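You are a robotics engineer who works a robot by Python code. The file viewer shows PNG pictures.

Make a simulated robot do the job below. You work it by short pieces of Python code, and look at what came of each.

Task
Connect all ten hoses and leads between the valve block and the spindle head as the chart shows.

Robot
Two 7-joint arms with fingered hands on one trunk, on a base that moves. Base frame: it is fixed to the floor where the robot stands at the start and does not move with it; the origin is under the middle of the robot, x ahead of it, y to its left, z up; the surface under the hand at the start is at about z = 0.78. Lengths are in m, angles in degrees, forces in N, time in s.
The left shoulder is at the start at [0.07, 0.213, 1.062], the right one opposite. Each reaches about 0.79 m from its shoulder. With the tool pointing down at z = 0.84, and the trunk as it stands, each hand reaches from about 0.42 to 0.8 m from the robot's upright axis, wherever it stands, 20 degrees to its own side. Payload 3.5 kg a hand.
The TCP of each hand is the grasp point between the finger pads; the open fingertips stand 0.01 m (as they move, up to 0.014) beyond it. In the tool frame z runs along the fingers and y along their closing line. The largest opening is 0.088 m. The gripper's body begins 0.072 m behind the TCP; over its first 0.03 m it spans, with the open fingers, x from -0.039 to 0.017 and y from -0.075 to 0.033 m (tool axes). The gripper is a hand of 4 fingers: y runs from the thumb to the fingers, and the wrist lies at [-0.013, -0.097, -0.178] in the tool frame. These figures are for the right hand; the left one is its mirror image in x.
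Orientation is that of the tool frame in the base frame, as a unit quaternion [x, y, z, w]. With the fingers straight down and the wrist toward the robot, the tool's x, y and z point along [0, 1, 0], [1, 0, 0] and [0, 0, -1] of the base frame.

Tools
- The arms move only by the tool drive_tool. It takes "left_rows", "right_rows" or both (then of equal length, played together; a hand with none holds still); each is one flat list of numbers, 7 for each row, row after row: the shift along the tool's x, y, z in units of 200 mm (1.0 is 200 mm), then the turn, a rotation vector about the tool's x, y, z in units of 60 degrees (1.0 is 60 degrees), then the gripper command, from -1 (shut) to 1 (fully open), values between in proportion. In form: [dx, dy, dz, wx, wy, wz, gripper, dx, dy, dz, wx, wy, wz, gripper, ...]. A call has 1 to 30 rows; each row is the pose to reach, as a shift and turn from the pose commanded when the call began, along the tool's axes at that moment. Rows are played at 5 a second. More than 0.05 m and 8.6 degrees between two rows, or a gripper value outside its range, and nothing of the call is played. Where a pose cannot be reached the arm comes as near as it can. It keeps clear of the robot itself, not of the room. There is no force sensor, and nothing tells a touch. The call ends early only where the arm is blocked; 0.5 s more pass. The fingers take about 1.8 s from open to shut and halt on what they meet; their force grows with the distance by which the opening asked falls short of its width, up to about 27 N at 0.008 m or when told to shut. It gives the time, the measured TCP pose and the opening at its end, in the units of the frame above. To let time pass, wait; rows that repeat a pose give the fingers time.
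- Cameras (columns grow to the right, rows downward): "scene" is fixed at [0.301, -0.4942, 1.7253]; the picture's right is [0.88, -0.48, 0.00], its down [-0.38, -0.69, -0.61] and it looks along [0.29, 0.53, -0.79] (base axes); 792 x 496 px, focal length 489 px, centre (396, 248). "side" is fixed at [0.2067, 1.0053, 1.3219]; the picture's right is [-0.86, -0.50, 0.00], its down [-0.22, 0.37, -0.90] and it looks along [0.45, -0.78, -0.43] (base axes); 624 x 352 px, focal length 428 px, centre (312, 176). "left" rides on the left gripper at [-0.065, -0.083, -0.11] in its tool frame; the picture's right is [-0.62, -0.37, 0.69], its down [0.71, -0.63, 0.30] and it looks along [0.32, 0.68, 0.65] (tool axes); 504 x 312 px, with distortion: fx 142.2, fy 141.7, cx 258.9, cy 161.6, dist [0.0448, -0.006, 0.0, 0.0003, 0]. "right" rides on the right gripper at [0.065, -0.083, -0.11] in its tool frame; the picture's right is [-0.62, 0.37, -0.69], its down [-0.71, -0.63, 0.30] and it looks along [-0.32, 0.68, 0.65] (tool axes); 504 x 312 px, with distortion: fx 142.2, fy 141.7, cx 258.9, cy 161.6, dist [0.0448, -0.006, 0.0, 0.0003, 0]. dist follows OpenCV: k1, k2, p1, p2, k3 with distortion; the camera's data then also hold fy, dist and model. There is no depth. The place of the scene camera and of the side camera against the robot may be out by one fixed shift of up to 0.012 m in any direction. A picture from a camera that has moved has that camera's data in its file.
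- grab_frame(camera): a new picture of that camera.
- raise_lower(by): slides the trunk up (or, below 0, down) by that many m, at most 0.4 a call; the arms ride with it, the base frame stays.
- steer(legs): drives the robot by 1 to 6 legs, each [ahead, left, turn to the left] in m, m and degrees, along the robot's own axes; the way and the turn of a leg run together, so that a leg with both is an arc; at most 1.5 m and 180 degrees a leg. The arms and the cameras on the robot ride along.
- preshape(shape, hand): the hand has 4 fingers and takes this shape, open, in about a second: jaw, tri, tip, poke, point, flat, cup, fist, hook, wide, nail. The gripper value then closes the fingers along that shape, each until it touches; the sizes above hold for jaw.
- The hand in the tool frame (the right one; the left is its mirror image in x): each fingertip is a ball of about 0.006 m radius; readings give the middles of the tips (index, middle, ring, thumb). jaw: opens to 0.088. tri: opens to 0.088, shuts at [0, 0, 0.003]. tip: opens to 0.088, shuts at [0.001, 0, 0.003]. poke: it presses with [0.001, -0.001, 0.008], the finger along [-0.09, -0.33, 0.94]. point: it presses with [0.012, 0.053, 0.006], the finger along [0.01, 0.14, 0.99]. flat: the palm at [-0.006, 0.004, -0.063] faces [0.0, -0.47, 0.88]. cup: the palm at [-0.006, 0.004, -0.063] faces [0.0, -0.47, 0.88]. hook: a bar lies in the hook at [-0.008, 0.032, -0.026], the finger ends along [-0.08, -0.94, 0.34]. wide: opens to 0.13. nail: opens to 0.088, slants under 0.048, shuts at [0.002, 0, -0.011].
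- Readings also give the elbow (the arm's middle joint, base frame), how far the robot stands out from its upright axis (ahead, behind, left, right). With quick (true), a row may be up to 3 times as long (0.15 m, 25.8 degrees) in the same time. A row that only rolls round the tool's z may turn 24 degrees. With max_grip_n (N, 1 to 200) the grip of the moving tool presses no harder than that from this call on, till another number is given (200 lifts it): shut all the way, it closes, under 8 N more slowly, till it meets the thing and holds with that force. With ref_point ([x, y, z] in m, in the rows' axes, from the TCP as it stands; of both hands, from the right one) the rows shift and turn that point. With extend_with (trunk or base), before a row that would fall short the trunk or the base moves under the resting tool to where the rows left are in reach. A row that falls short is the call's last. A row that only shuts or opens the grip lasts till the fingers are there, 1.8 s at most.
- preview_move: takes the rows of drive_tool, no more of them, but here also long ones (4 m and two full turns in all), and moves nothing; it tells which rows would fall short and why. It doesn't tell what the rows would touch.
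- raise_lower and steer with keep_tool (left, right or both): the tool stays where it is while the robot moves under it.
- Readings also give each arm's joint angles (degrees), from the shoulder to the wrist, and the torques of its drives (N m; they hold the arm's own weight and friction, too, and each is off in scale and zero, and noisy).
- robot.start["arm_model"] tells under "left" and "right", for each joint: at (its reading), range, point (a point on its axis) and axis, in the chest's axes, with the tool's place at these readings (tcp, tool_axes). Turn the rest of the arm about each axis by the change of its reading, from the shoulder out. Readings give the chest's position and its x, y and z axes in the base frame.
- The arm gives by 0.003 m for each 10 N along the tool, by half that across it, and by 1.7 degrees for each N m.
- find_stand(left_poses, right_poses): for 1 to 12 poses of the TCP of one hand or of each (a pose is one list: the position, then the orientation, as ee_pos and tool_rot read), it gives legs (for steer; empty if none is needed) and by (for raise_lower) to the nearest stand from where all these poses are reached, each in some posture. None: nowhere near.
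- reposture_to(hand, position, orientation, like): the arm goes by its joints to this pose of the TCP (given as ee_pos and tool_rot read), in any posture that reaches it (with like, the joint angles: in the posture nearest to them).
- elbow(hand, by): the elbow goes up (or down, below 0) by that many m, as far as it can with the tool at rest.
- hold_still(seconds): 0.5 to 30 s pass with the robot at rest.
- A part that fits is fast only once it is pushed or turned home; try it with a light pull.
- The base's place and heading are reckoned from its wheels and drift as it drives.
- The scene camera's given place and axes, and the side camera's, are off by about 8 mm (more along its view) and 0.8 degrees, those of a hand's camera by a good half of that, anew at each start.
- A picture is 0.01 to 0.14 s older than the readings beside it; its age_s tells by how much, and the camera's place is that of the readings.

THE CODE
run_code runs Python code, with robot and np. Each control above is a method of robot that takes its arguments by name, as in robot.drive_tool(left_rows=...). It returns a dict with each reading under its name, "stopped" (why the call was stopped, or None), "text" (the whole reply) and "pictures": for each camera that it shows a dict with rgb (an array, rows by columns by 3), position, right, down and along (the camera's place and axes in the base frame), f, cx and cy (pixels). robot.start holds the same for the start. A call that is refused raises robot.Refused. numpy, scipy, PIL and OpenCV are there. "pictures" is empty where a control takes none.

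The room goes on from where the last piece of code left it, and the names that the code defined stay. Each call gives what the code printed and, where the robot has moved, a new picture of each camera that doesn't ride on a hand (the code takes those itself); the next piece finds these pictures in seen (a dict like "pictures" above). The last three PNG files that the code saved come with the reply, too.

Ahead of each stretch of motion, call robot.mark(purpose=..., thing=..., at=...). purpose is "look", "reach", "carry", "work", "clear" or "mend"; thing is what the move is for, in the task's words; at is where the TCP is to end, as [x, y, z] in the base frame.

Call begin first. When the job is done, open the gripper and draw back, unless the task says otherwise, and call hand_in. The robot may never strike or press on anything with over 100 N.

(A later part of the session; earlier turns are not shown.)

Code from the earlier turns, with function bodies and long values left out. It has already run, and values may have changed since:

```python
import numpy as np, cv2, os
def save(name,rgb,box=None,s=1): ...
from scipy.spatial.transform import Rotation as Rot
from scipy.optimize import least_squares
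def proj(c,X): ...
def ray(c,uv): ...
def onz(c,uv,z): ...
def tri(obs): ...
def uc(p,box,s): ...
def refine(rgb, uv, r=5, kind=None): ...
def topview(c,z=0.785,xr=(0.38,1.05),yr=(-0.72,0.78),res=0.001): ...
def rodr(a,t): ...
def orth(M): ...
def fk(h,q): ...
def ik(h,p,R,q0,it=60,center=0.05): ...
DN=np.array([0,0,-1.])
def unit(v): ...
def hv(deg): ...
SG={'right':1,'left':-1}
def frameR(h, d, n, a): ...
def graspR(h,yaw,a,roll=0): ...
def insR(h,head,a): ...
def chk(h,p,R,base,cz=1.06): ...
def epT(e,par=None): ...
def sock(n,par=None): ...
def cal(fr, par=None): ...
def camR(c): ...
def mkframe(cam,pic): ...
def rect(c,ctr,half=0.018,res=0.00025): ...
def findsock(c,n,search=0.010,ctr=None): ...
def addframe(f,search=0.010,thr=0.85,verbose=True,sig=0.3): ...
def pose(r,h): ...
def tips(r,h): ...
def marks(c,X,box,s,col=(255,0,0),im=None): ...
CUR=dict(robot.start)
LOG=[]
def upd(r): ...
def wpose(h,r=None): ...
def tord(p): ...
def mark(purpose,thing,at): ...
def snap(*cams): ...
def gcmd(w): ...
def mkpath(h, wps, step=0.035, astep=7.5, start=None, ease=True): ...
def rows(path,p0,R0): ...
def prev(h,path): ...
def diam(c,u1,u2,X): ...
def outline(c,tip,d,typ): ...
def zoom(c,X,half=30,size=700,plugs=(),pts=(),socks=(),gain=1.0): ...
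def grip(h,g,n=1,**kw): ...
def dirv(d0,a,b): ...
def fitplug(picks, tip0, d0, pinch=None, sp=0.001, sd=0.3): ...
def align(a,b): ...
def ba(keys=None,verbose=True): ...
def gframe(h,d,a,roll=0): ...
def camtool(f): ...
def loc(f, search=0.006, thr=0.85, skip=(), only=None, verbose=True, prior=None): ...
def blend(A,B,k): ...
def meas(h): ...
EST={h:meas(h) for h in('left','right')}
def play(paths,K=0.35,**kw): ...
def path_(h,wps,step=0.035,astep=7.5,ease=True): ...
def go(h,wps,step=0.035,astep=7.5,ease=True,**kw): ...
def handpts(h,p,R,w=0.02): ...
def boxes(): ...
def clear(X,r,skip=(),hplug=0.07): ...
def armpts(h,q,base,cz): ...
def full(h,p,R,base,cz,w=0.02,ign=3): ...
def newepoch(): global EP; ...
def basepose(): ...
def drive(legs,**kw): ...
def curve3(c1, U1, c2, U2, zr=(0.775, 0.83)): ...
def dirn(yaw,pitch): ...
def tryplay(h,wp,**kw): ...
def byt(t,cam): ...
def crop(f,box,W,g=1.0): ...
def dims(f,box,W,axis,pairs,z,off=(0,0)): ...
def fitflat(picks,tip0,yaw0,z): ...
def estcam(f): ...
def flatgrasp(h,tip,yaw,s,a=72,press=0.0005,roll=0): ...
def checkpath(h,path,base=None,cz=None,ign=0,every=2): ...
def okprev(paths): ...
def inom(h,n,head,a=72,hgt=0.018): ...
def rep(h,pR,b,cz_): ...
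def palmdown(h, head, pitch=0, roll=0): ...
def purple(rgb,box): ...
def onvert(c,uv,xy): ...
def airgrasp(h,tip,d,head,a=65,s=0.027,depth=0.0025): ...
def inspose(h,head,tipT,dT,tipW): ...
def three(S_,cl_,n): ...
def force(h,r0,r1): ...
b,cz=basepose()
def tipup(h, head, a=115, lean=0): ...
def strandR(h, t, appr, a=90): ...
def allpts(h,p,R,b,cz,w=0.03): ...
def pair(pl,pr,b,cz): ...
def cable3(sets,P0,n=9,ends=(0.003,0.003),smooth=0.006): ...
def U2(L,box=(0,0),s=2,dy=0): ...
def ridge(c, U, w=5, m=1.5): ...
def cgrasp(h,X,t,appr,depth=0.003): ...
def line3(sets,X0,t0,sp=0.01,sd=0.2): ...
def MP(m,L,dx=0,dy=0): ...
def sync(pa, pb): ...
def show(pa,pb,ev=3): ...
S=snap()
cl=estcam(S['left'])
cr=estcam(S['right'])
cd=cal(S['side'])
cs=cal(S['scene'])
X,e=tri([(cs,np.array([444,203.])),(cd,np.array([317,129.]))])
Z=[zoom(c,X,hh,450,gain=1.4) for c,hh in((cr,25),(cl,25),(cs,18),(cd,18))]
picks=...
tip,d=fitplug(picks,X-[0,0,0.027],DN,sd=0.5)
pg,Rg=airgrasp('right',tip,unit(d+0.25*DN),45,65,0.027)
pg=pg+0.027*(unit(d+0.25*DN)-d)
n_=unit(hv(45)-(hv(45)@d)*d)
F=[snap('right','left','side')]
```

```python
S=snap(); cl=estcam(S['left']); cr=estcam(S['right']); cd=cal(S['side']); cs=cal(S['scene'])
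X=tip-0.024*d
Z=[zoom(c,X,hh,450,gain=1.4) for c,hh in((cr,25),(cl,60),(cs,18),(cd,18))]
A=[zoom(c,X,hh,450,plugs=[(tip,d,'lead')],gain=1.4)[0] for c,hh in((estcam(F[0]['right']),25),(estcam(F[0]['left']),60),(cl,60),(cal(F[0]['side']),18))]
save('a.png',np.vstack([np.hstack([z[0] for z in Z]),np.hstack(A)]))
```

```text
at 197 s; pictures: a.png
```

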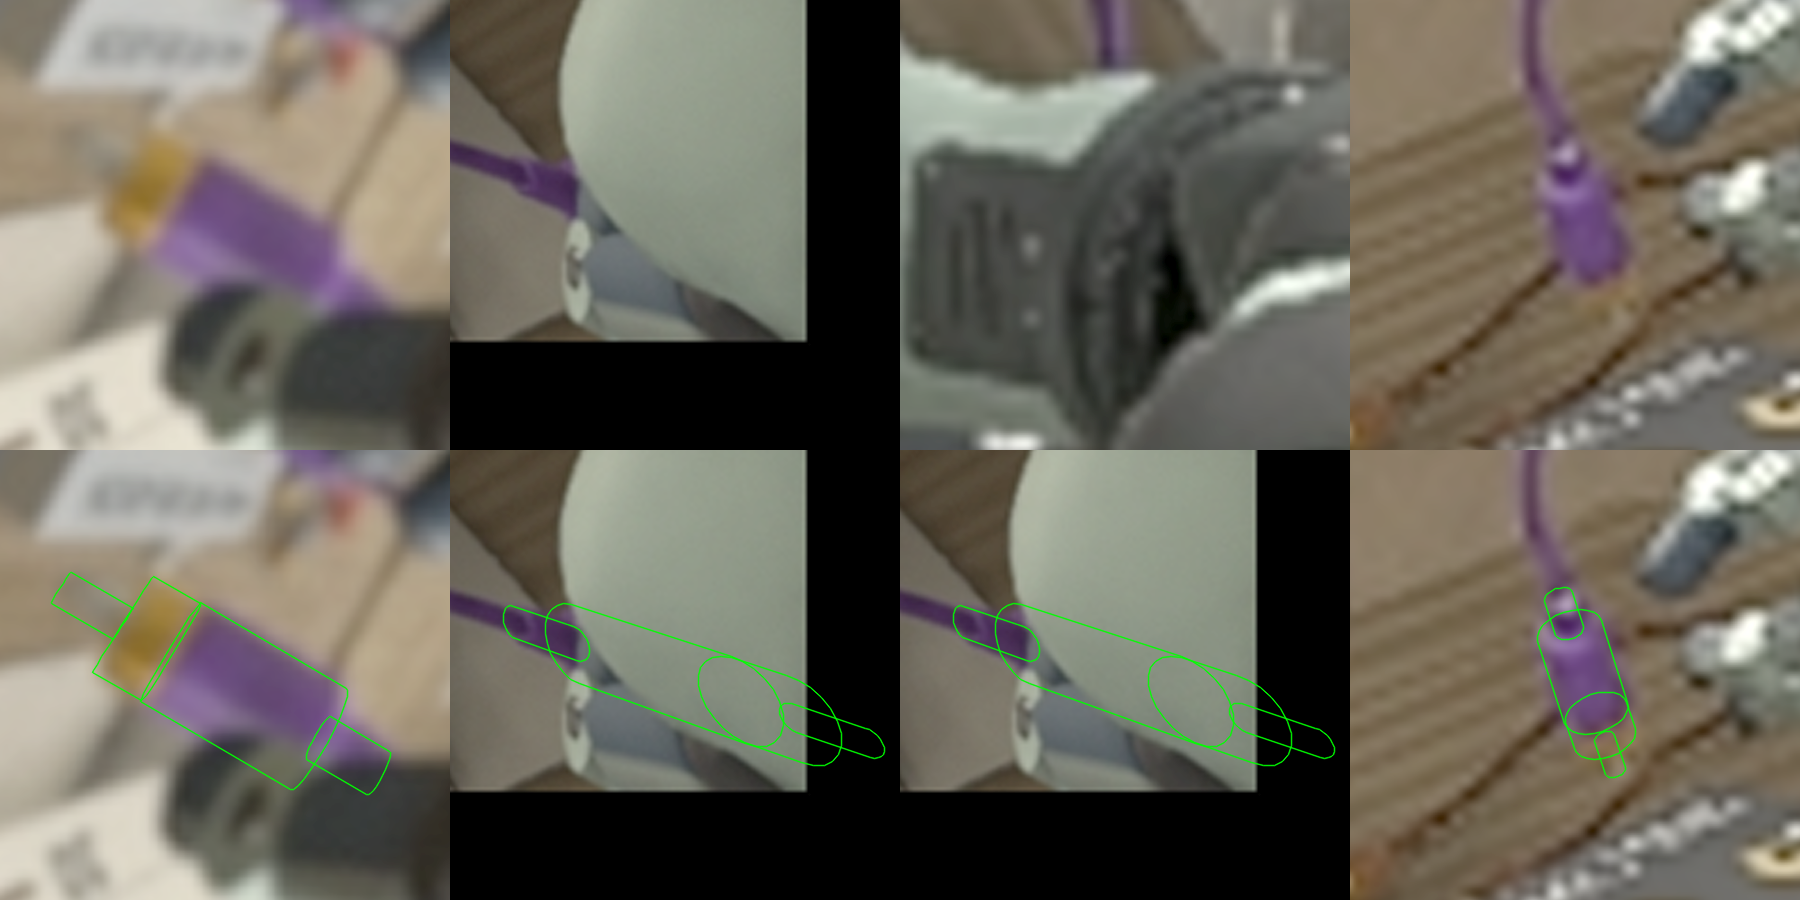

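```python
picks2=picks+[(cr,0.016,Z[0][1]((174,203)),0.5),(cr,0.038,Z[0][1]((325,283)),0.8),(cr,0.0,Z[0][1]((68,138)),1.2)]
tip,d=fitplug(picks2,tip,d,sd=0.5); print(tip,d)
pg,Rg=airgrasp('right',tip,d,45,68,0.027)
mark('reach','free purple plug',pg)
go('right',[(pg,Rg,gcmd(0.03))],step=0.012,astep=4)
grip('right',-1,n=2,max_grip_n=15); print(CUR['right_fingertips'])
S=snap(); cr=estcam(S['right']); cd=cal(S['side']); cs=cal(S['scene']); X=tip-0.02*d
Z=[zoom(c,X,hh,500,gain=1.4,plugs=[(tip,d,'lead')]) for c,hh in((cr,25),(cs,18),(cd,18))]
save('a.png',np.hstack([z[0] for z in Z]))
```

```text
fit res [-0.5 -0.5  0.7  0.1 -0.3  0.1 -0.7 -0.4 -0.7  0.  -1.6 -1.   0.4  0.5 -0.1 -0.2 -0.4  0.5 -0.5  0.1] sd mm [1.  2.  0.8] deg [2.2 3.9]
[0.7338 0.063  0.9314] [-0.0731 -0.3833 -0.9207]
right at [0.735  0.075  0.9569] err mm [ 0.   0.7 -0.2] deg [-0. -0.  0.] open 0.0302 q [ 116   18   59   74   15  -40 -158] t 199.2
right open 0.0085 tips [[0.0064, 0.01, 0.004], [-0.0015, -0.0101, 0.0016]] t 200.7
[[0.0064, 0.01, 0.004], [-0.0069, 0.0111, 0.003], [-0.0215, -0.0059, -0.0477], [-0.0015, -0.0101, 0.0016]]
at 201 s; pictures: scene, side, a.png
```

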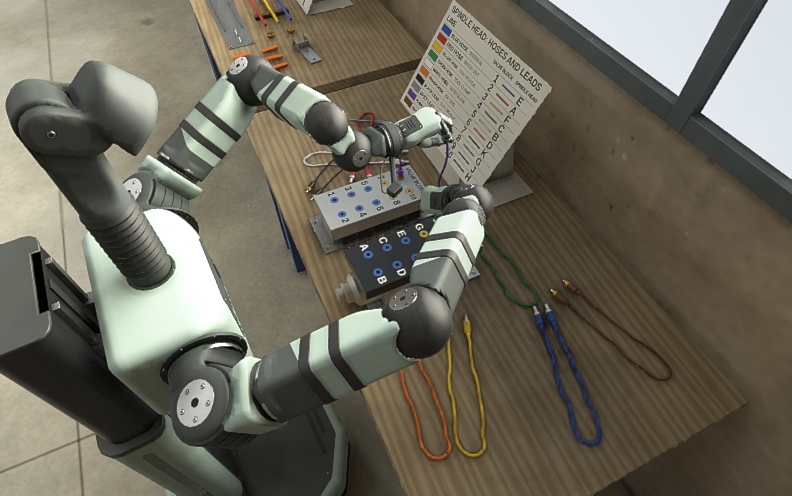

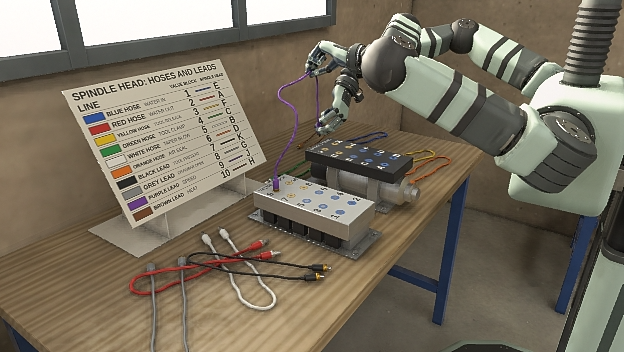

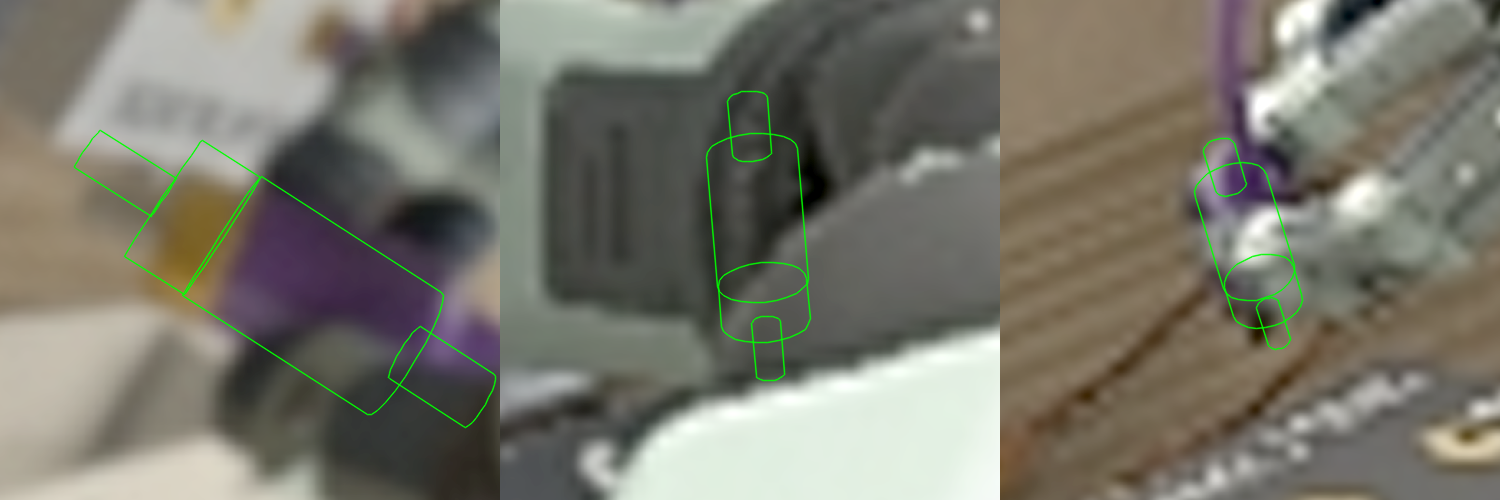

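```python
S=snap(); cr=estcam(S['right']); cd=cal(S['side'])
im,m=zoom(cr,X,25,800,gain=1.5); save('a.png',im)
def fithand(h,picks,tip0,d0,rd=None,sf=0.0005,sd=0.3,rho0=0.011):
    rd=rd or CUR; p,R=EST[h]; T=p+np.array(rd[h+'_fingertips'])[[0,1,3]]@R.T
    def res(x):
        tip=x[:3]; d=dirv(d0,x[3],x[4]); r=[x[3]/sd,x[4]/sd]+list((tip-tip0)/0.01)+[(x[5]-rho0)/0.002]
        e=T-tip; r+=list((np.linalg.norm(e-np.outer(e@d,d),axis=1)-x[5])/sf)
        for c,s,uv,sg in picks:
            if s is not None: r+=list((proj(c,tip-s*d)[0]-uv)/sg)
            else:
                a,b=proj(c,np.array([tip,tip-0.04*d])); t=unit(b-a); r.append(((uv-a)@[-t[1],t[0]])/sg)
        return np.array(r)
    s=least_squares(res,np.r_[tip0,0,0,rho0],x_scale=[.001]*3+[.03]*2+[.001]); sdv=np.sqrt(np.diag(np.linalg.inv(s.jac.T@s.jac)))
    tip=s.x[:3]; d=dirv(d0,s.x[3],s.x[4]); tT=R.T@(tip-p); dT=R.T@d
    print('res',s.fun[6:].round(1),'rho %.4f'%s.x[5],'sd mm',(sdv[:3]*1000).round(1),'deg',np.degrees(sdv[3:5]).round(1))
    print('tipT',(tT*1000).round(1),'a %.0f side %.0f'%(np.degrees(np.arctan2(abs(dT[0]),dT[2])),np.degrees(np.arcsin(dT[1]))),'tip',tip.round(4),'d',d.round(3))
    return tip,d,tT,dT
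```

```text
at 201 s; pictures: a.png
```

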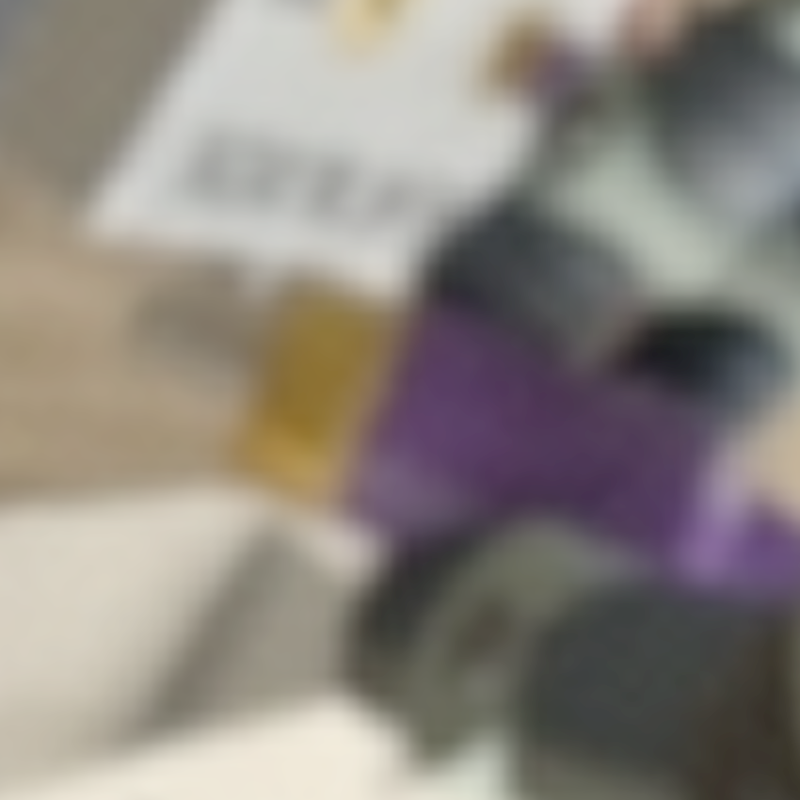

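```python
tip,d,tT,dT=fithand('right',[(cr,0.016,m((377,410)),0.4),(cr,0.0,m((135,318)),0.7),(cr,0.038,m((695,530)),0.8),(cr,None,m((780,555)),0.6)],tip,d)
pH_,RH_=inspose('right',45,tT,dT,sock('J')+[0,0,0.008]); print(pH_,rep('right',(pH_,RH_),b,cz),rep('right',(pH_-[0,0,0.02],RH_),b,cz))
```

```text
res [ 0.  -0.  -0.  -0.  -0.2  0.1  0.2  0.1 -0.2 -0.3] rho 0.0107 sd mm [1.  2.2 1.1] deg [2.5 4.4]
tipT [22.5 -4.5 12.4] a 63 side -11 tip [0.7384 0.0636 0.9337] d [ 0.123 -0.453 -0.883]
[0.7224 0.0592 0.9304] m32 0.033 th2/spindle m32 0.013 th2/spindle
at 201 s; pictures: none, as the robot has not moved
```

```python
pa=path_('left',[(EST['left'][0]+[-0.005,-0.008,-0.035],None,None)],step=0.012)
pb=path_('right',[(pH_,RH_,None)],step=0.012,astep=5)
pa,pb=sync(pa,pb)
mark('carry','purple plug to spindle socket J',pH_)
if okprev({'left':pa,'right':pb}): play({'left':pa,'right':pb})
def hoverview(h,n,typ='lead',hh=(20,14,14),over=True):
    global S,ch,cs,cd,co,Z
    S=snap(); o='left' if h=='right' else 'right'
    ch=cal(loc(S[h],prior=EST[h],thr=0.8,skip=(n,))); cs=cal(S['scene']); cd=cal(S['side']); co=estcam(S[o])
    p,R=EST[h]; tp=p+R@tT; dd=R@dT; X=sock(n)+[0,0,0.014]
    Z=[zoom(c,X,k,600,gain=g) for c,k,g in((ch,hh[0],1.3),(cs,hh[1],1.7),(cd,hh[2],1.3))]
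    O=[zoom(c,X,k,600,gain=g,plugs=[(tp,dd,typ)],socks=[n])[0][::2,::2] for c,k,g in((ch,hh[0],1.3),(cs,hh[1],1.7),(cd,hh[2],1.3),(co,40,1.3))]
    O=np.hstack(O+[np.zeros((300,600,3),np.uint8)])
    save('a.png',np.vstack([np.hstack([z[0] for z in Z]),O])); print(CUR[h+'_fingertips'])
hoverview('right','J')
```

```text
left at [0.7404 0.0921 1.0747] err mm [ 0.3  0.2 -0.2] deg [ 0.  -0.   0.1] open 0.0 q [125  16  73 106  74  55 -10] t 203.0
right at [0.7232 0.0574 0.9297] err mm [ 0.8 -1.8 -0.8] deg [-0.  -0.2  0. ] open 0.0074 q [  95   32   70   77   -4  -42 -157] t 203.0
loc right ['H', 'K'] shift mm [-1.3 -0.1 -0.4] deg [-0.01 -0.03  0.02] rms px 0.09
[[0.0074, 0.0099, 0.0029], [-0.0089, 0.0099, 0.0024], [-0.0208, -0.0044, -0.0557], [-0.0015, -0.0101, 0.0016]]
at 203 s; pictures: scene, side, a.png
```

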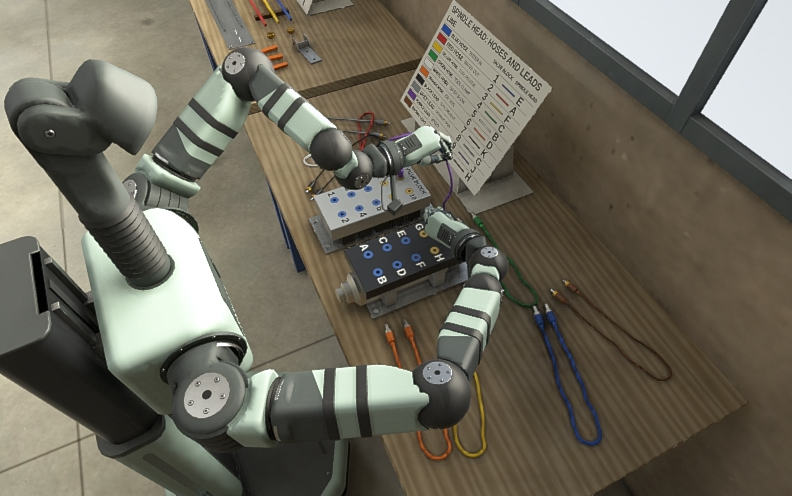

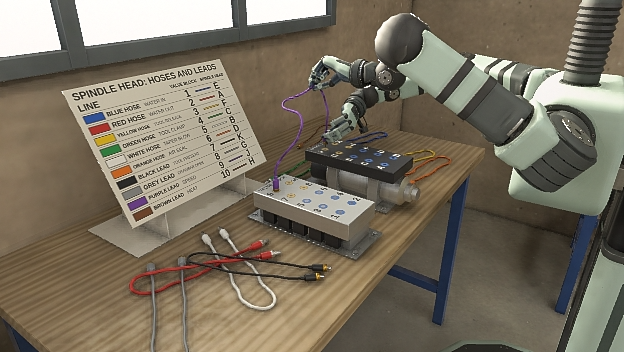

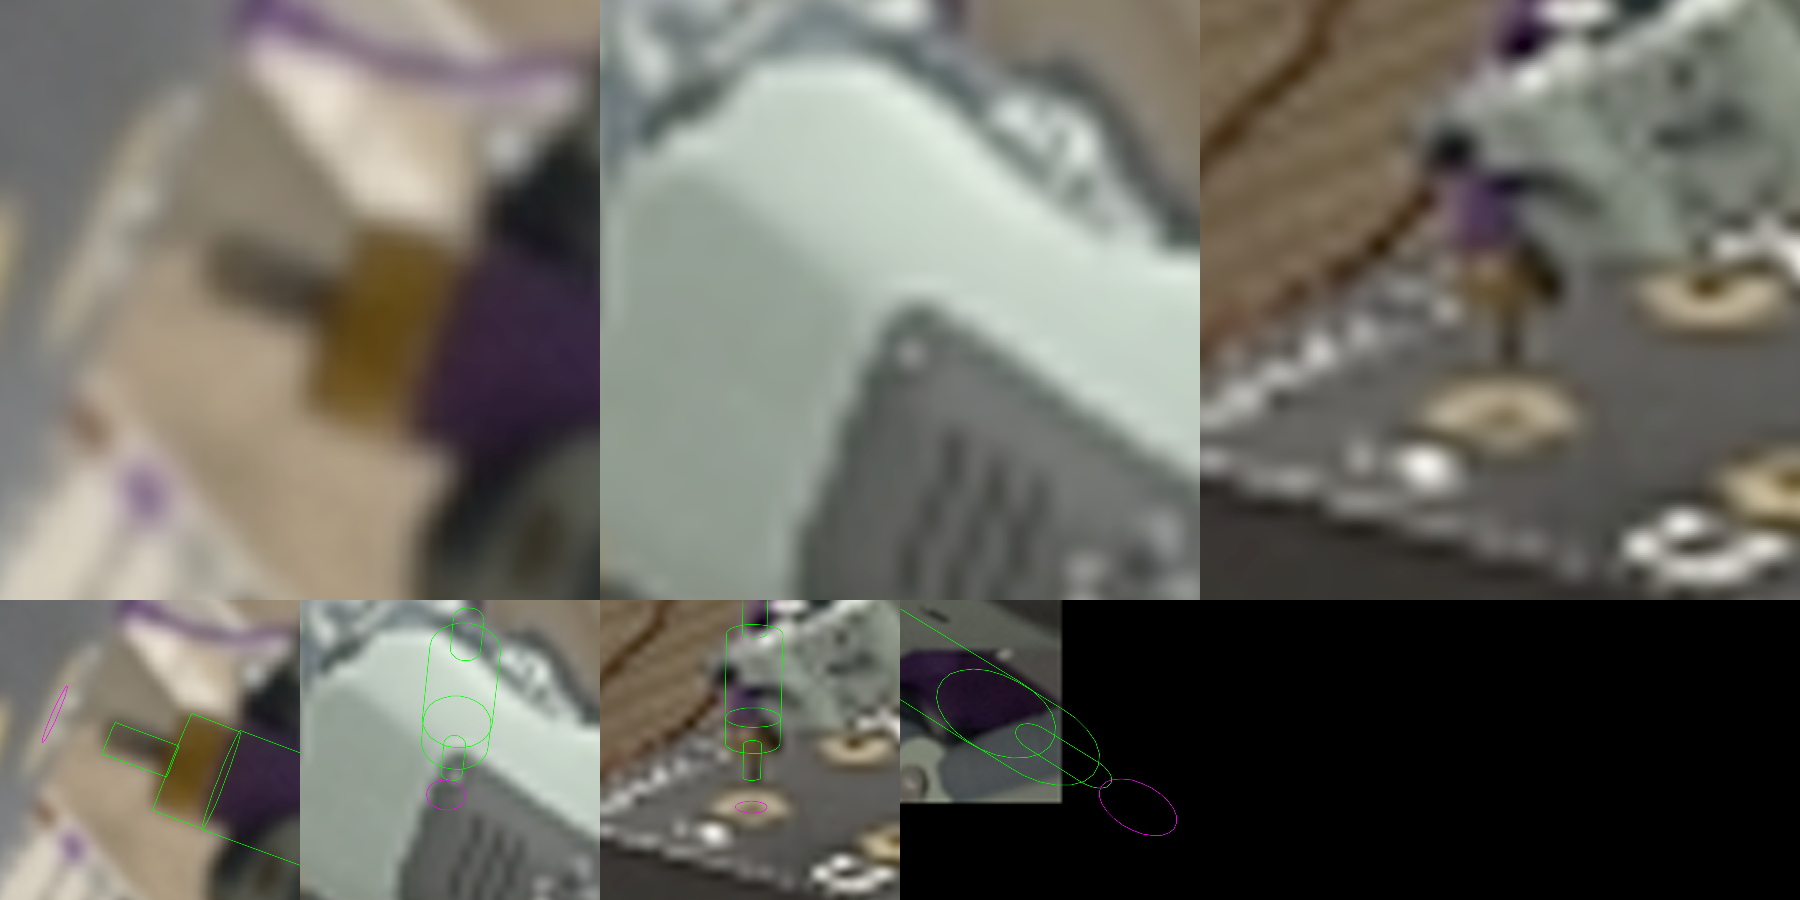

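```python
p,R=EST['right']
def relcam(c,n,uv):
    # turn a fixed camera slightly so that the socket falls on the picked pixel
    c=dict(c); Q=align(ray(c,uv)[0],unit(sock(n)-c['position']))
    for k in('right','down','along'): c[k]=Q@c[k]
    return c
cd2=relcam(cd,'J',Z[2][1]((1503-1200,412)))
EST['right']=camtool(loc(S['right'],prior=EST['right'],thr=0.8,skip=('J',)))
tip,d,tT,dT=fithand('right',[(ch,0.016,Z[0][1]((440,345)),0.3),(ch,0.009,Z[0][1]((335,308)),0.4),(ch,0.0,Z[0][1]((205,262)),0.35),(cd2,None,Z[2][1]((312,345)),0.3),(cd2,None,Z[2][1]((305,290)),0.4),(cd2,None,Z[2][1]((318,40)),0.6)],p+R@tT,R@dT)
print((tip-sock('J'))*1000)
```

```text
loc right ['H', 'K'] shift mm [-1.3 -0.1 -0.4] deg [-0.01 -0.03  0.02] rms px 0.09
res [ 1.1 -0.7 -0.5 -0.8 -0.8  0.4 -0.1  0.7  0.3  0.6 -0.8 -0.7] rho 0.0106 sd mm [0.3 1.  0.2] deg [1.3 2. ]
tipT [22.4 -4.9 13.1] a 61 side -11 tip [0.7224 0.0597 0.9033] d [ 0.032  0.028 -0.999]
[-0.1951 -0.4593  6.9543]
at 203 s; pictures: none, as the robot has not moved
```

```python
def enter(h,n,tip,d,depth=0.005,fwd=0.0005):
    global R0_,P0_
    p,R=EST[h]; Q=align(d,DN); Q=Rot.from_rotvec(0.6*Rot.from_matrix(Q).as_rotvec()).as_matrix(); R2=Q@R; tT_=R.T@(tip-p)
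    P0_=sock(n)-R2@tT_; R0_=dict(CUR); f=unit(R2[:,2]*[1,1,0])
    mark('work','plug into socket '+n,P0_-[0,0,0.009])
    go(h,[(P0_+[0,0,0.002],R2,None),(P0_-[0,0,depth]+fwd*f,R2,None)],step=0.0045,astep=3,ease=False,K=0,max_grip_n=24)
    print('force',force(h,R0_,CUR),CUR[h+'_fingertips'])
def press(h,depth,fwd=0.002,step=0.004):
    R=EST[h][1]; f=unit(R[:,2]*[1,1,0]); go(h,[(P0_-[0,0,depth]+fwd*f,R,None)],step=step,ease=False,K=0)
    print('force',force(h,R0_,CUR),'actual depth mm',((P0_-meas(h)[0])*1000).round(1),CUR[h+'_fingertips'])
def seatview(h,n,typ='lead',hh=(20,14,14)):
    global S,ch,cs,cd,Z
    S=snap(); ch=cal(loc(S[h],thr=0.8,skip=(n,),verbose=False)); cs=cal(S['scene']); cd=cal(S['side']); X=sock(n)+[0,0,0.01]
    home=[(sock(n)-[0,0,0.009 if typ=='lead' else 0.015],DN,typ)]
    Z=[zoom(c,X,k,450,gain=g) for c,k,g in((ch,hh[0],1.3),(cs,hh[1],1.7),(cd,hh[2],1.3))]
    save('a.png',np.hstack([z[0] for z in Z]+[zoom(ch,X,hh[0],450,gain=1.3,plugs=home)[0]]))
enter('right','J',tip,d); seatview('right','J')
```

```text
right at [0.7242 0.0592 0.9178] err mm [ 1.8 -0.6 -0. ] deg [-0.   0.1 -0. ] open 0.0035 q [  94   31   69   76   -4  -43 -156] t 204.1
force (array([-0.6, -0.1, -3.2]), array([ 0.2,  0.2, -0.2,  0.4, -0. ,  0. , -0.1])) [[0.0046, 0.0011, 0.0003], [-0.0052, 0.0064, 0.002], [-0.0208, -0.0044, -0.0557], [-0.0018, 0.0034, -0.0018]]
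at 204 s; pictures: scene, side, a.png
```

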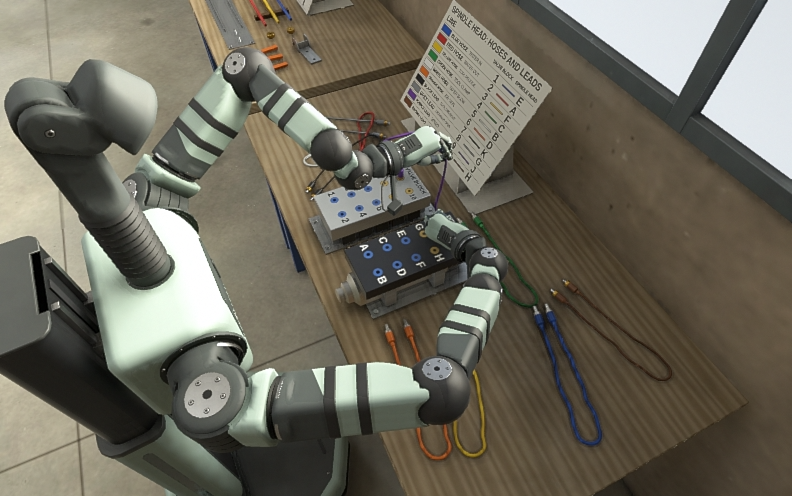

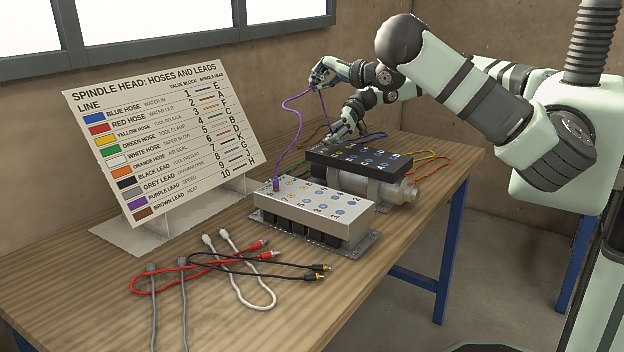

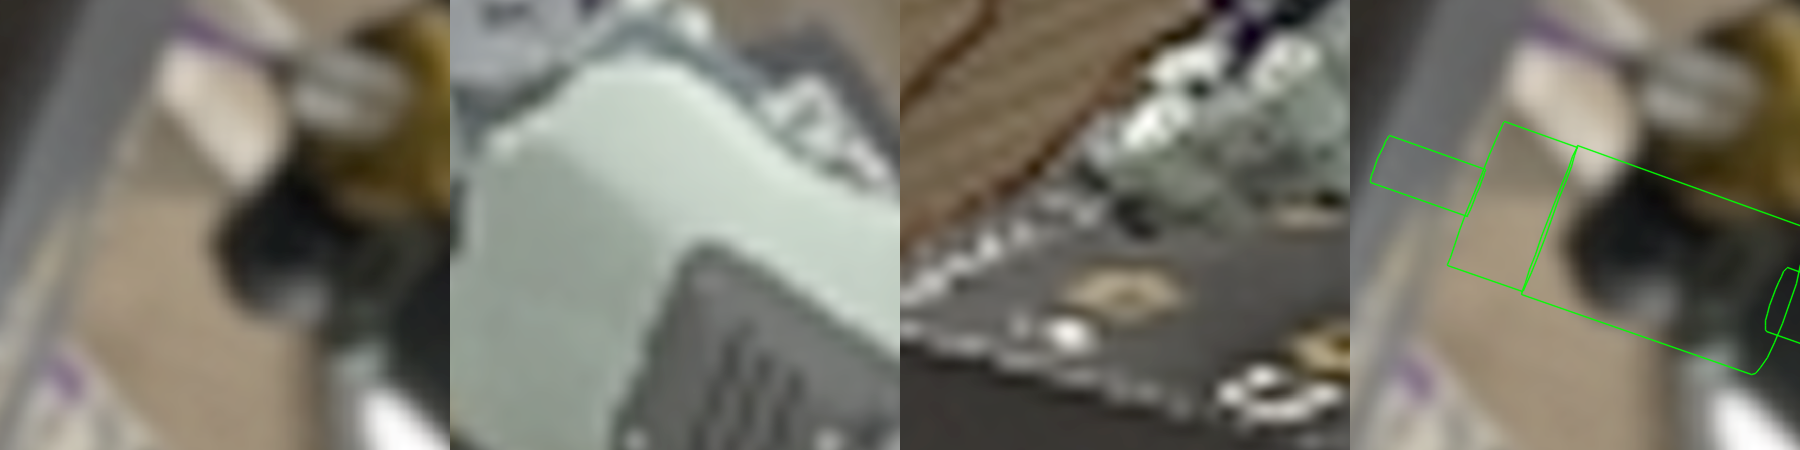

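```python
S=snap()
save('a.png',S['right']['rgb'],(170,90,400,260),5); save('b.png',S['left']['rgb'],s=2.5); save('c.png',S['side']['rgb'],(270,50,400,180),7)
print(CUR['right_fingertips'])
for l in LOG[-14:]:
    f=list(l.values())[0]; print(f['rd']['time_s'],f['rd']['right_fingertips'],f['rd']['right_opening'])
```

```text
[[0.0046, 0.0011, 0.0003], [-0.0052, 0.0064, 0.002], [-0.0208, -0.0044, -0.0557], [-0.0018, 0.0034, -0.0018]]
175.0 [[0.0091, 0.0134, 0.0054], [-0.0075, -0.002, -0.0005], [-0.0213, -0.003, -0.0546], [0.0004, -0.0061, 0.0013]] 0.0012
175.0 [[0.0091, 0.0134, 0.0054], [-0.0075, -0.002, -0.0005], [-0.0213, -0.003, -0.0546], [0.0004, -0.0061, 0.0013]] 0.0012
175.0 [[0.0091, 0.0134, 0.0054], [-0.0075, -0.002, -0.0005], [-0.0213, -0.003, -0.0546], [0.0004, -0.0061, 0.0013]] 0.0012
175.0 [[0.0091, 0.0134, 0.0054], [-0.0075, -0.002, -0.0005], [-0.0213, -0.003, -0.0546], [0.0004, -0.0061, 0.0013]] 0.0012
175.0 [[0.0091, 0.0134, 0.0054], [-0.0075, -0.002, -0.0005], [-0.0213, -0.003, -0.0546], [0.0004, -0.0061, 0.0013]] 0.0012
179.3 [[0.0073, 0.0104, 0.0046], [-0.0081, -0.0022, 0.0012], [-0.0213, -0.003, -0.0546], [0.0001, -0.0073, 0.0014]] 0.0001
192.9 [[0.0076, 0.0218, 0.0028], [-0.0071, 0.0228, 0.0026], [-0.0214, -0.0065, -0.0459], [0.0, -0.0228, 0.0032]] 0.0327
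197.1 [[0.0076, 0.0218, 0.0028], [-0.0071, 0.0228, 0.0026], [-0.0214, -0.0065, -0.0459], [0.0, -0.0228, 0.0032]] 0.0327
197.1 [[0.0076, 0.0218, 0.0028], [-0.0071, 0.0228, 0.0026], [-0.0214, -0.0065, -0.0459], [0.0, -0.0228, 0.0032]] 0.0327
200.7 [[0.0064, 0.01, 0.004], [-0.0069, 0.0111, 0.003], [-0.0215, -0.0059, -0.0477], [-0.0015, -0.0101, 0.0016]] 0.0085
200.7 [[0.0064, 0.01, 0.004], [-0.0069, 0.0111, 0.003], [-0.0215, -0.0059, -0.0477], [-0.0015, -0.0101, 0.0016]] 0.0085
203.0 [[0.0074, 0.0099, 0.0029], [-0.0089, 0.0099, 0.0024], [-0.0208, -0.0044, -0.0557], [-0.0015, -0.0101, 0.0016]] 0.0074
204.1 [[0.0046, 0.0011, 0.0003], [-0.0052, 0.0064, 0.002], [-0.0208, -0.0044, -0.0557], [-0.0018, 0.0034, -0.0018]] 0.0035
204.1 [[0.0046, 0.0011, 0.0003], [-0.0052, 0.0064, 0.002], [-0.0208, -0.0044, -0.0557], [-0.0018, 0.0034, -0.0018]] 0.0035
at 204 s; pictures: a.png, b.png, c.png
```

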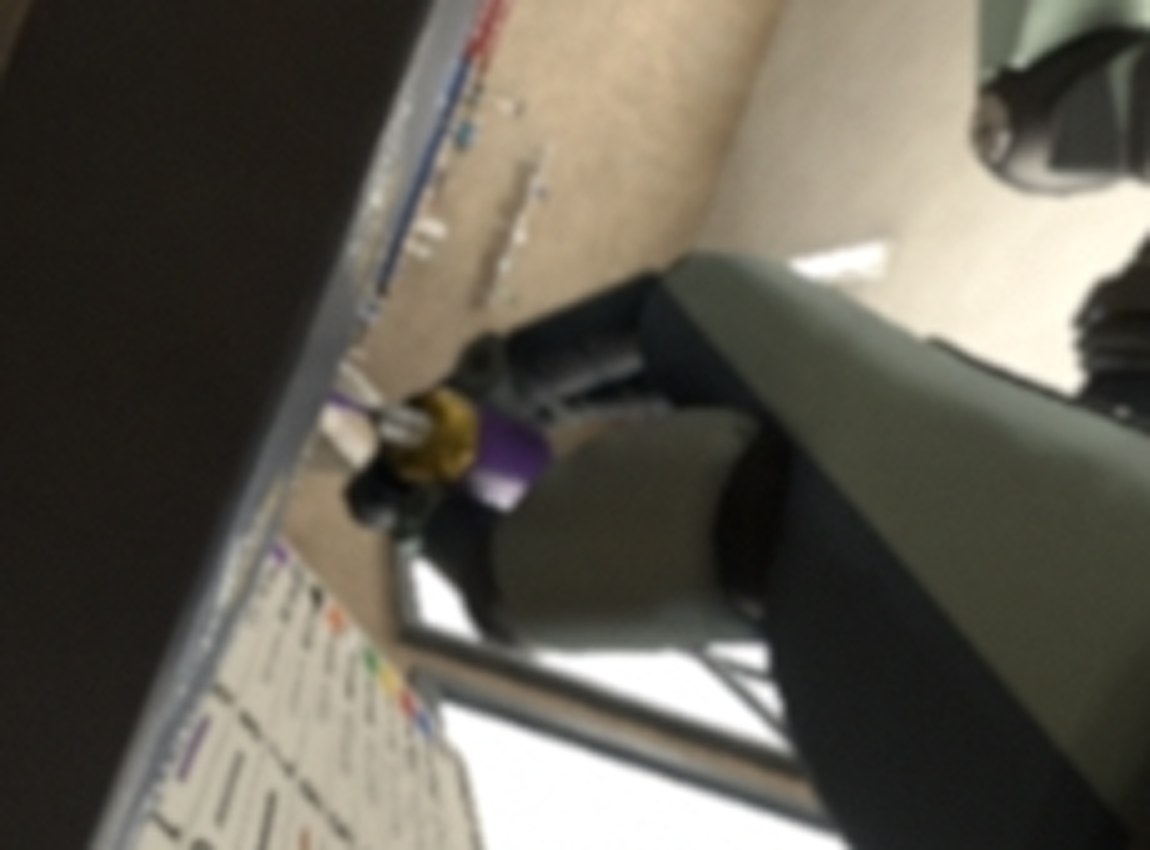

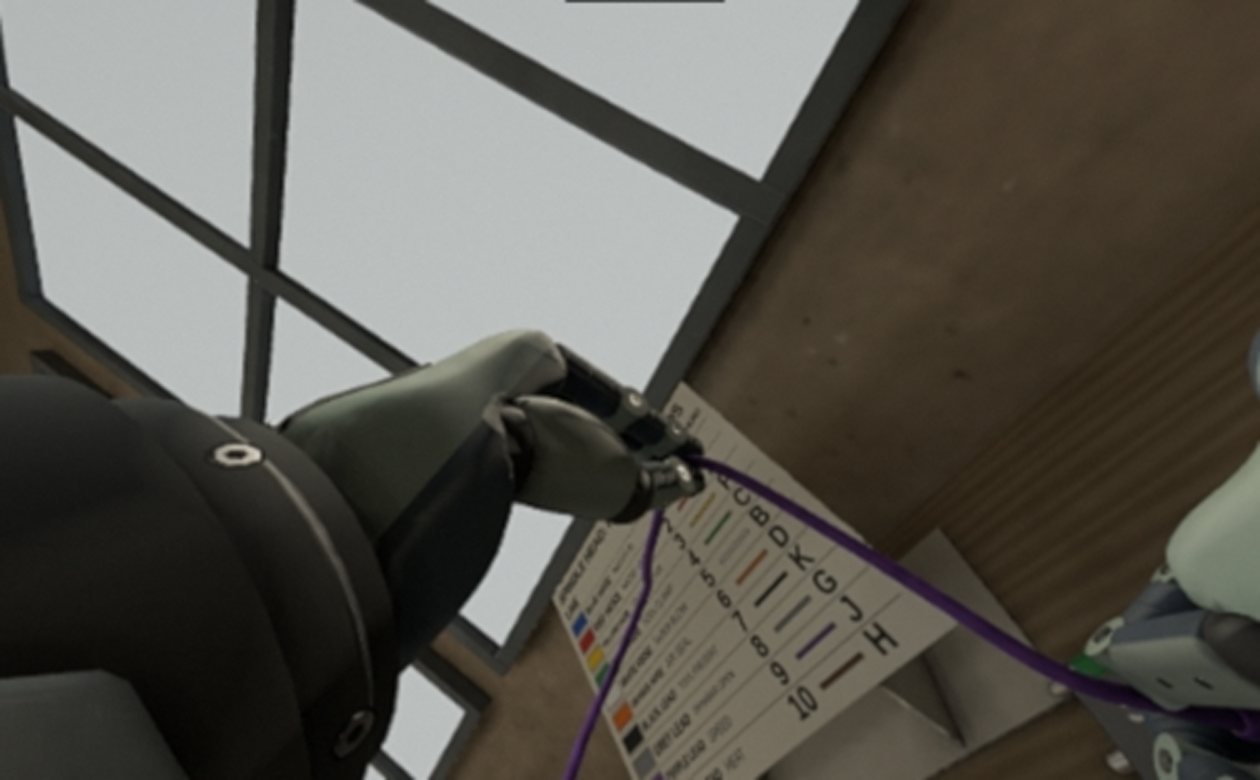

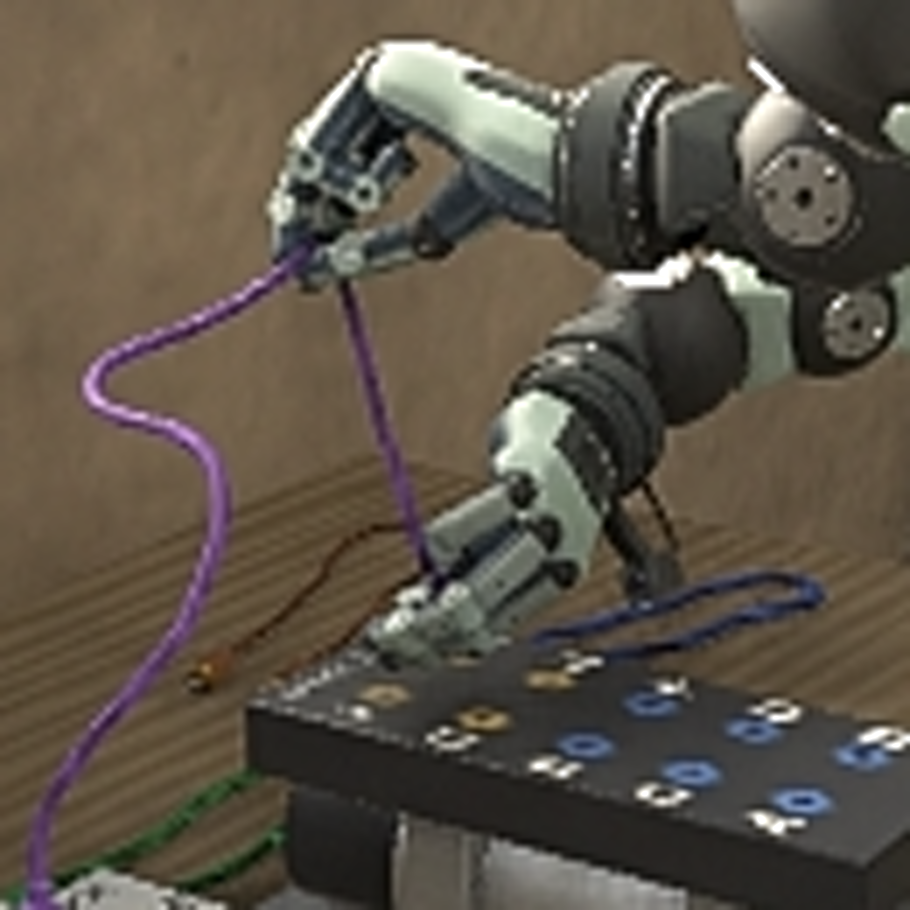

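```python
EST['right']=meas('right'); pR,RR=EST['right']
mark('mend','purple plug, to grip it anew',pR-0.02*hv(45)+[0,0,0.02])
grip('right',gcmd(0.036))
Rn=insR('right',45,88)
pa=path_('left',[(EST['left'][0]+[-0.004,0.004,0.014],None,None)],step=0.006)
pb=path_('right',[(np.array([0.725,0.069,0.938])-0.03*hv(45),Rn,None)],step=0.01,astep=5)
pa,pb=sync(pa,pb); checkpath('right',pb,ign=3)
if okprev({'left':pa,'right':pb}): play({'left':pa,'right':pb})
```

```text
right open 0.0353 tips [[0.0079, 0.024, 0.0025], [0.0005, -0.025, 0.0025]] t 205.6
right rows 8 min margin 9 ikerr 0.000 closest 0.013 ('th1', 'spindle', 0)
left at [0.7369 0.0966 1.0895] err mm [0.7 0.6 0.7] deg [ 0.2  0.1 -0. ] open 0.0 q [130  16  71 107  72  52 -10] t 207.7
right at [0.704  0.0471 0.9387] err mm [ 0.2 -0.7  0.7] deg [0.2 0.  0.2] open 0.036 q [  99   34   48   87  -40  -28 -170] t 207.7
at 208 s; pictures: scene, side
```

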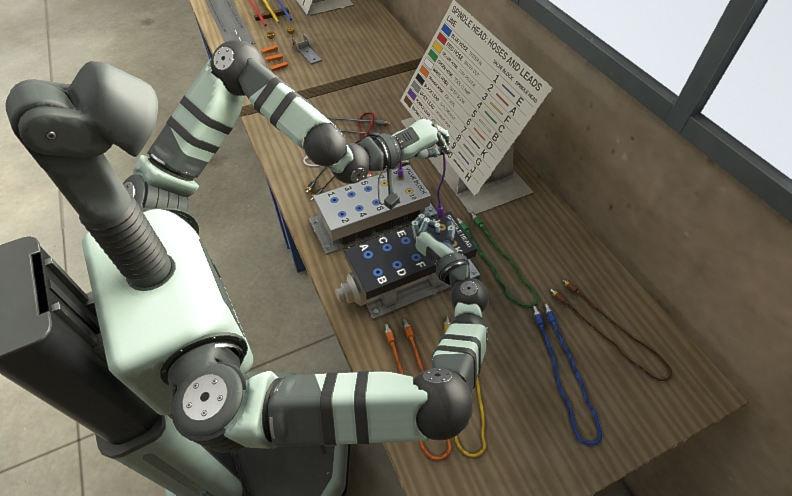

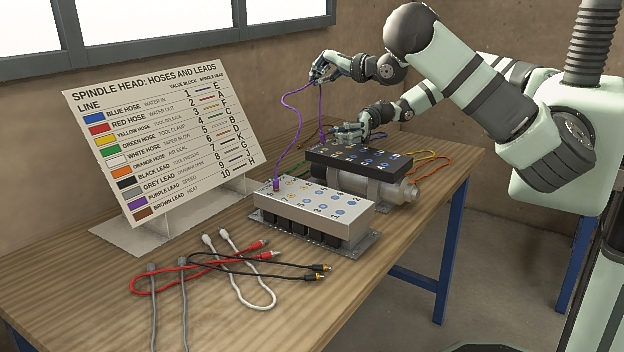

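```python
def hangview(h,X,hh=(25,60,18,18),plugs=()):
    global S,ch,cs,cd,co,Z
    S=snap(); o='left' if h=='right' else 'right'
    g=loc(S[h],prior=EST[h],thr=0.8); ch=cal(g); cs=cal(S['scene']); cd=cal(S['side']); co=estcam(S[o])
    Z=[zoom(c,X,k,450,gain=1.4,plugs=plugs) for c,k in zip((ch,co,cs,cd),hh)]
    save('a.png',np.hstack([z[0] for z in Z]))
def PK(*L):
    # (panel, s, x, y, sigma) with x,y in the joined picture
    C=(ch,co,cs,cd); return [(C[i],s,Z[i][1]((x-450*i,y)),sg) for i,s,x,y,sg in L]
X=EST['left'][0]-[0.0115,0.0372,0.1788]+0.024*np.array([0.07,0.38,0.92]); hangview('right',X)
```

```text
no sockets seen
at 208 s; pictures: a.png
```

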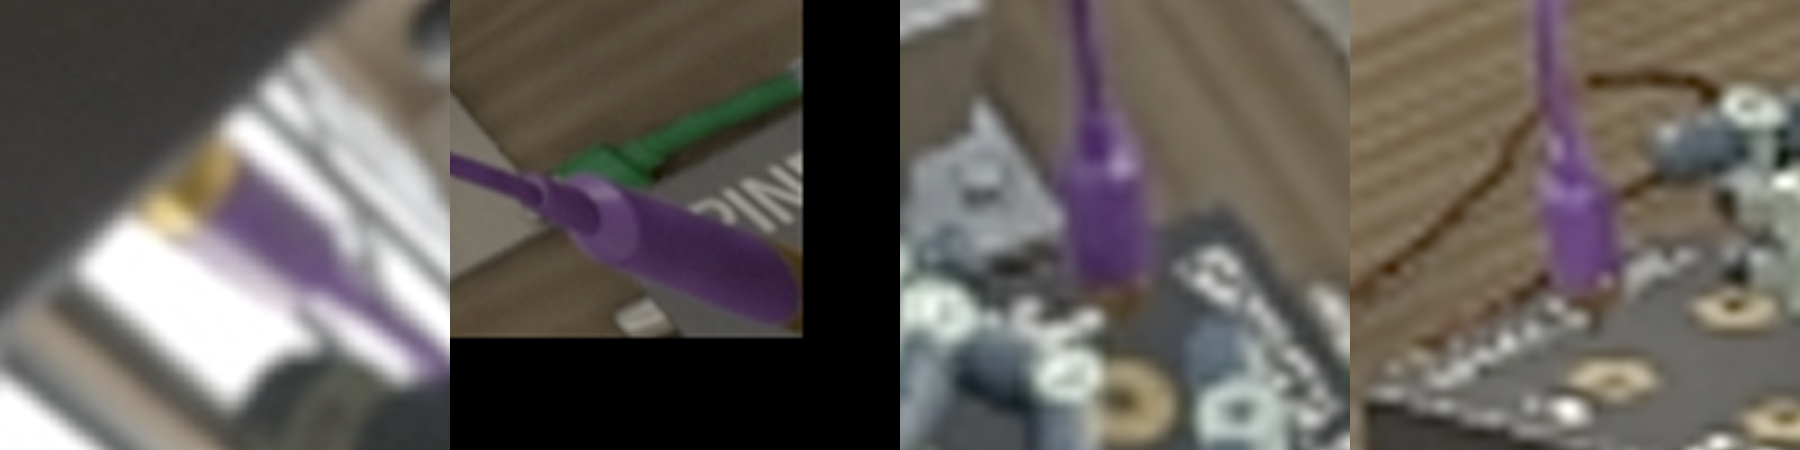

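```python
picks=PK((0,0.016,205,203,0.5),(0,0.038,318,282,0.8),(0,None,400,335,0.7),(1,0.038,598,215,3),(1,0.047,533,190,3),(1,None,755,285,3),
  (2,0.038,1100,165,0.6),(2,None,1112,270,0.35),(2,None,1095,125,0.5),(3,None,1584,262,0.35),(3,None,1563,150,0.5),(3,0.016,1590,275,0.7))
tip,d=fitplug(picks,X-[0,0,0.024],DN,sd=0.5); print(tip,d,np.degrees(np.arccos(-d[2])))
hangview('right',X,plugs=[(tip,d,'lead')])
for a_ in (72,76):
    pg,Rg=airgrasp('right',tip,d,45,a_,0.026,0.0008); print(pg,rep('right',(pg,Rg),b,cz))
```

```text
fit res [-0.3 -2.8  0.3 -1.4  0.9 -1.7 -1.2 -0.9 -0.9 -1.4  1.  -1.3 -2.  -1.4 -0.8 -1.8 -0.3 -1.7] sd mm [0.7 1.4 0.5] deg [1.3 2.9]
[0.7255 0.0637 0.9101] [ 0.0238 -0.2683 -0.963 ] 15.624130174835011
no sockets seen
[0.7226 0.0703 0.9362] m30 0.054 th2/spindle
[0.7226 0.0702 0.936 ] m31 0.051 th2/spindle
at 208 s; pictures: a.png
```

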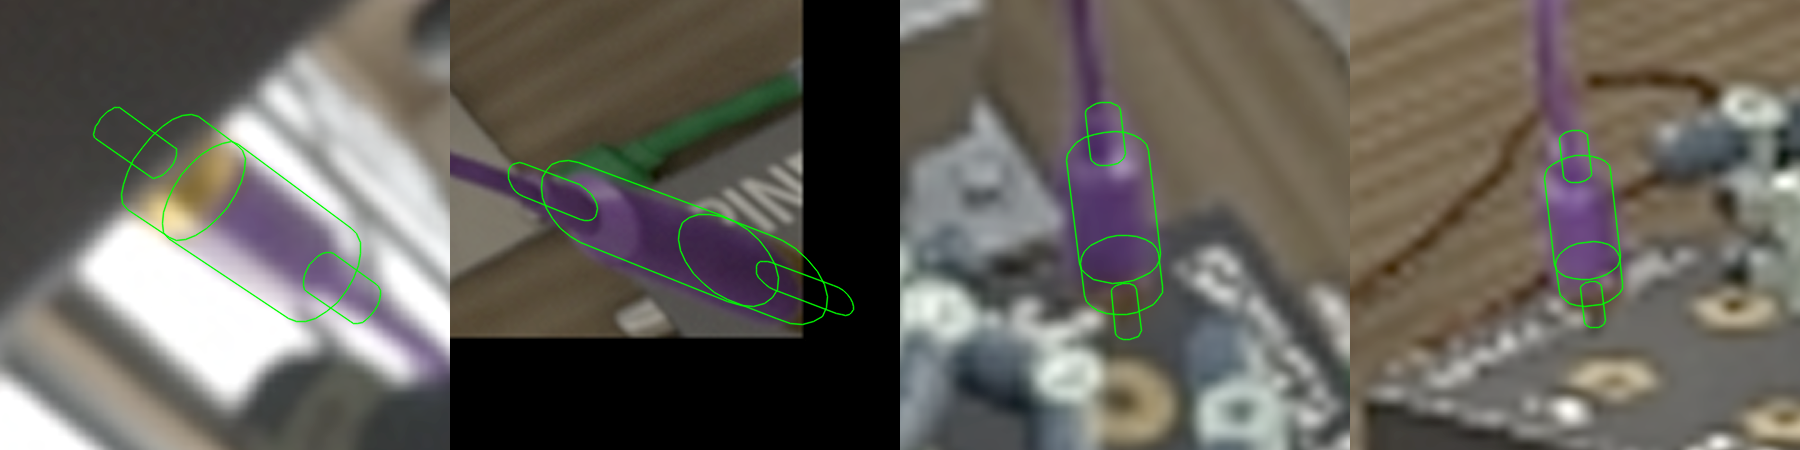

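```python
pg,Rg=airgrasp('right',tip,d,45,77,0.026,0.0008)
mark('mend','free purple plug',pg)
go('right',[(pg,Rg,gcmd(0.028))],step=0.011,astep=4)
grip('right',-1,n=2,max_grip_n=16); print(CUR['right_fingertips'])
def handview(h,half=25):
    global S,ch,mh
    S=snap(); ch=estcam(S[h]); p,R=EST[h]; im,mh=zoom(ch,p+R@np.array([SG[h]*0.007,0,0.004]),half,700,gain=1.5); save('a.png',im)
def offs(h,tT,dT):
    T=np.array(CUR[h+'_fingertips'])[[0,1,3]]; n=unit(np.array([0,0,1.])-dT[2]*dT); e=T-tT
    print('tips beyond the axis mm',(e@n*1000).round(1),'at s',(-e@dT*1000).round(1))
handview('right')
```

```text
right at [0.722  0.0709 0.9364] err mm [-0.6  0.7  0.4] deg [ 0.1 -0.1  0.1] open 0.0274 q [ 117   21   38   86  -24  -26 -156] t 209.6
right open 0.0108 tips [[0.0066, 0.0073, 0.0037], [-0.0007, -0.0121, 0.0019]] t 211.4
[[0.0066, 0.0073, 0.0037], [-0.0073, 0.0088, 0.0027], [-0.0207, -0.0062, -0.047], [-0.0007, -0.0121, 0.0019]]
at 212 s; pictures: scene, side, a.png
```

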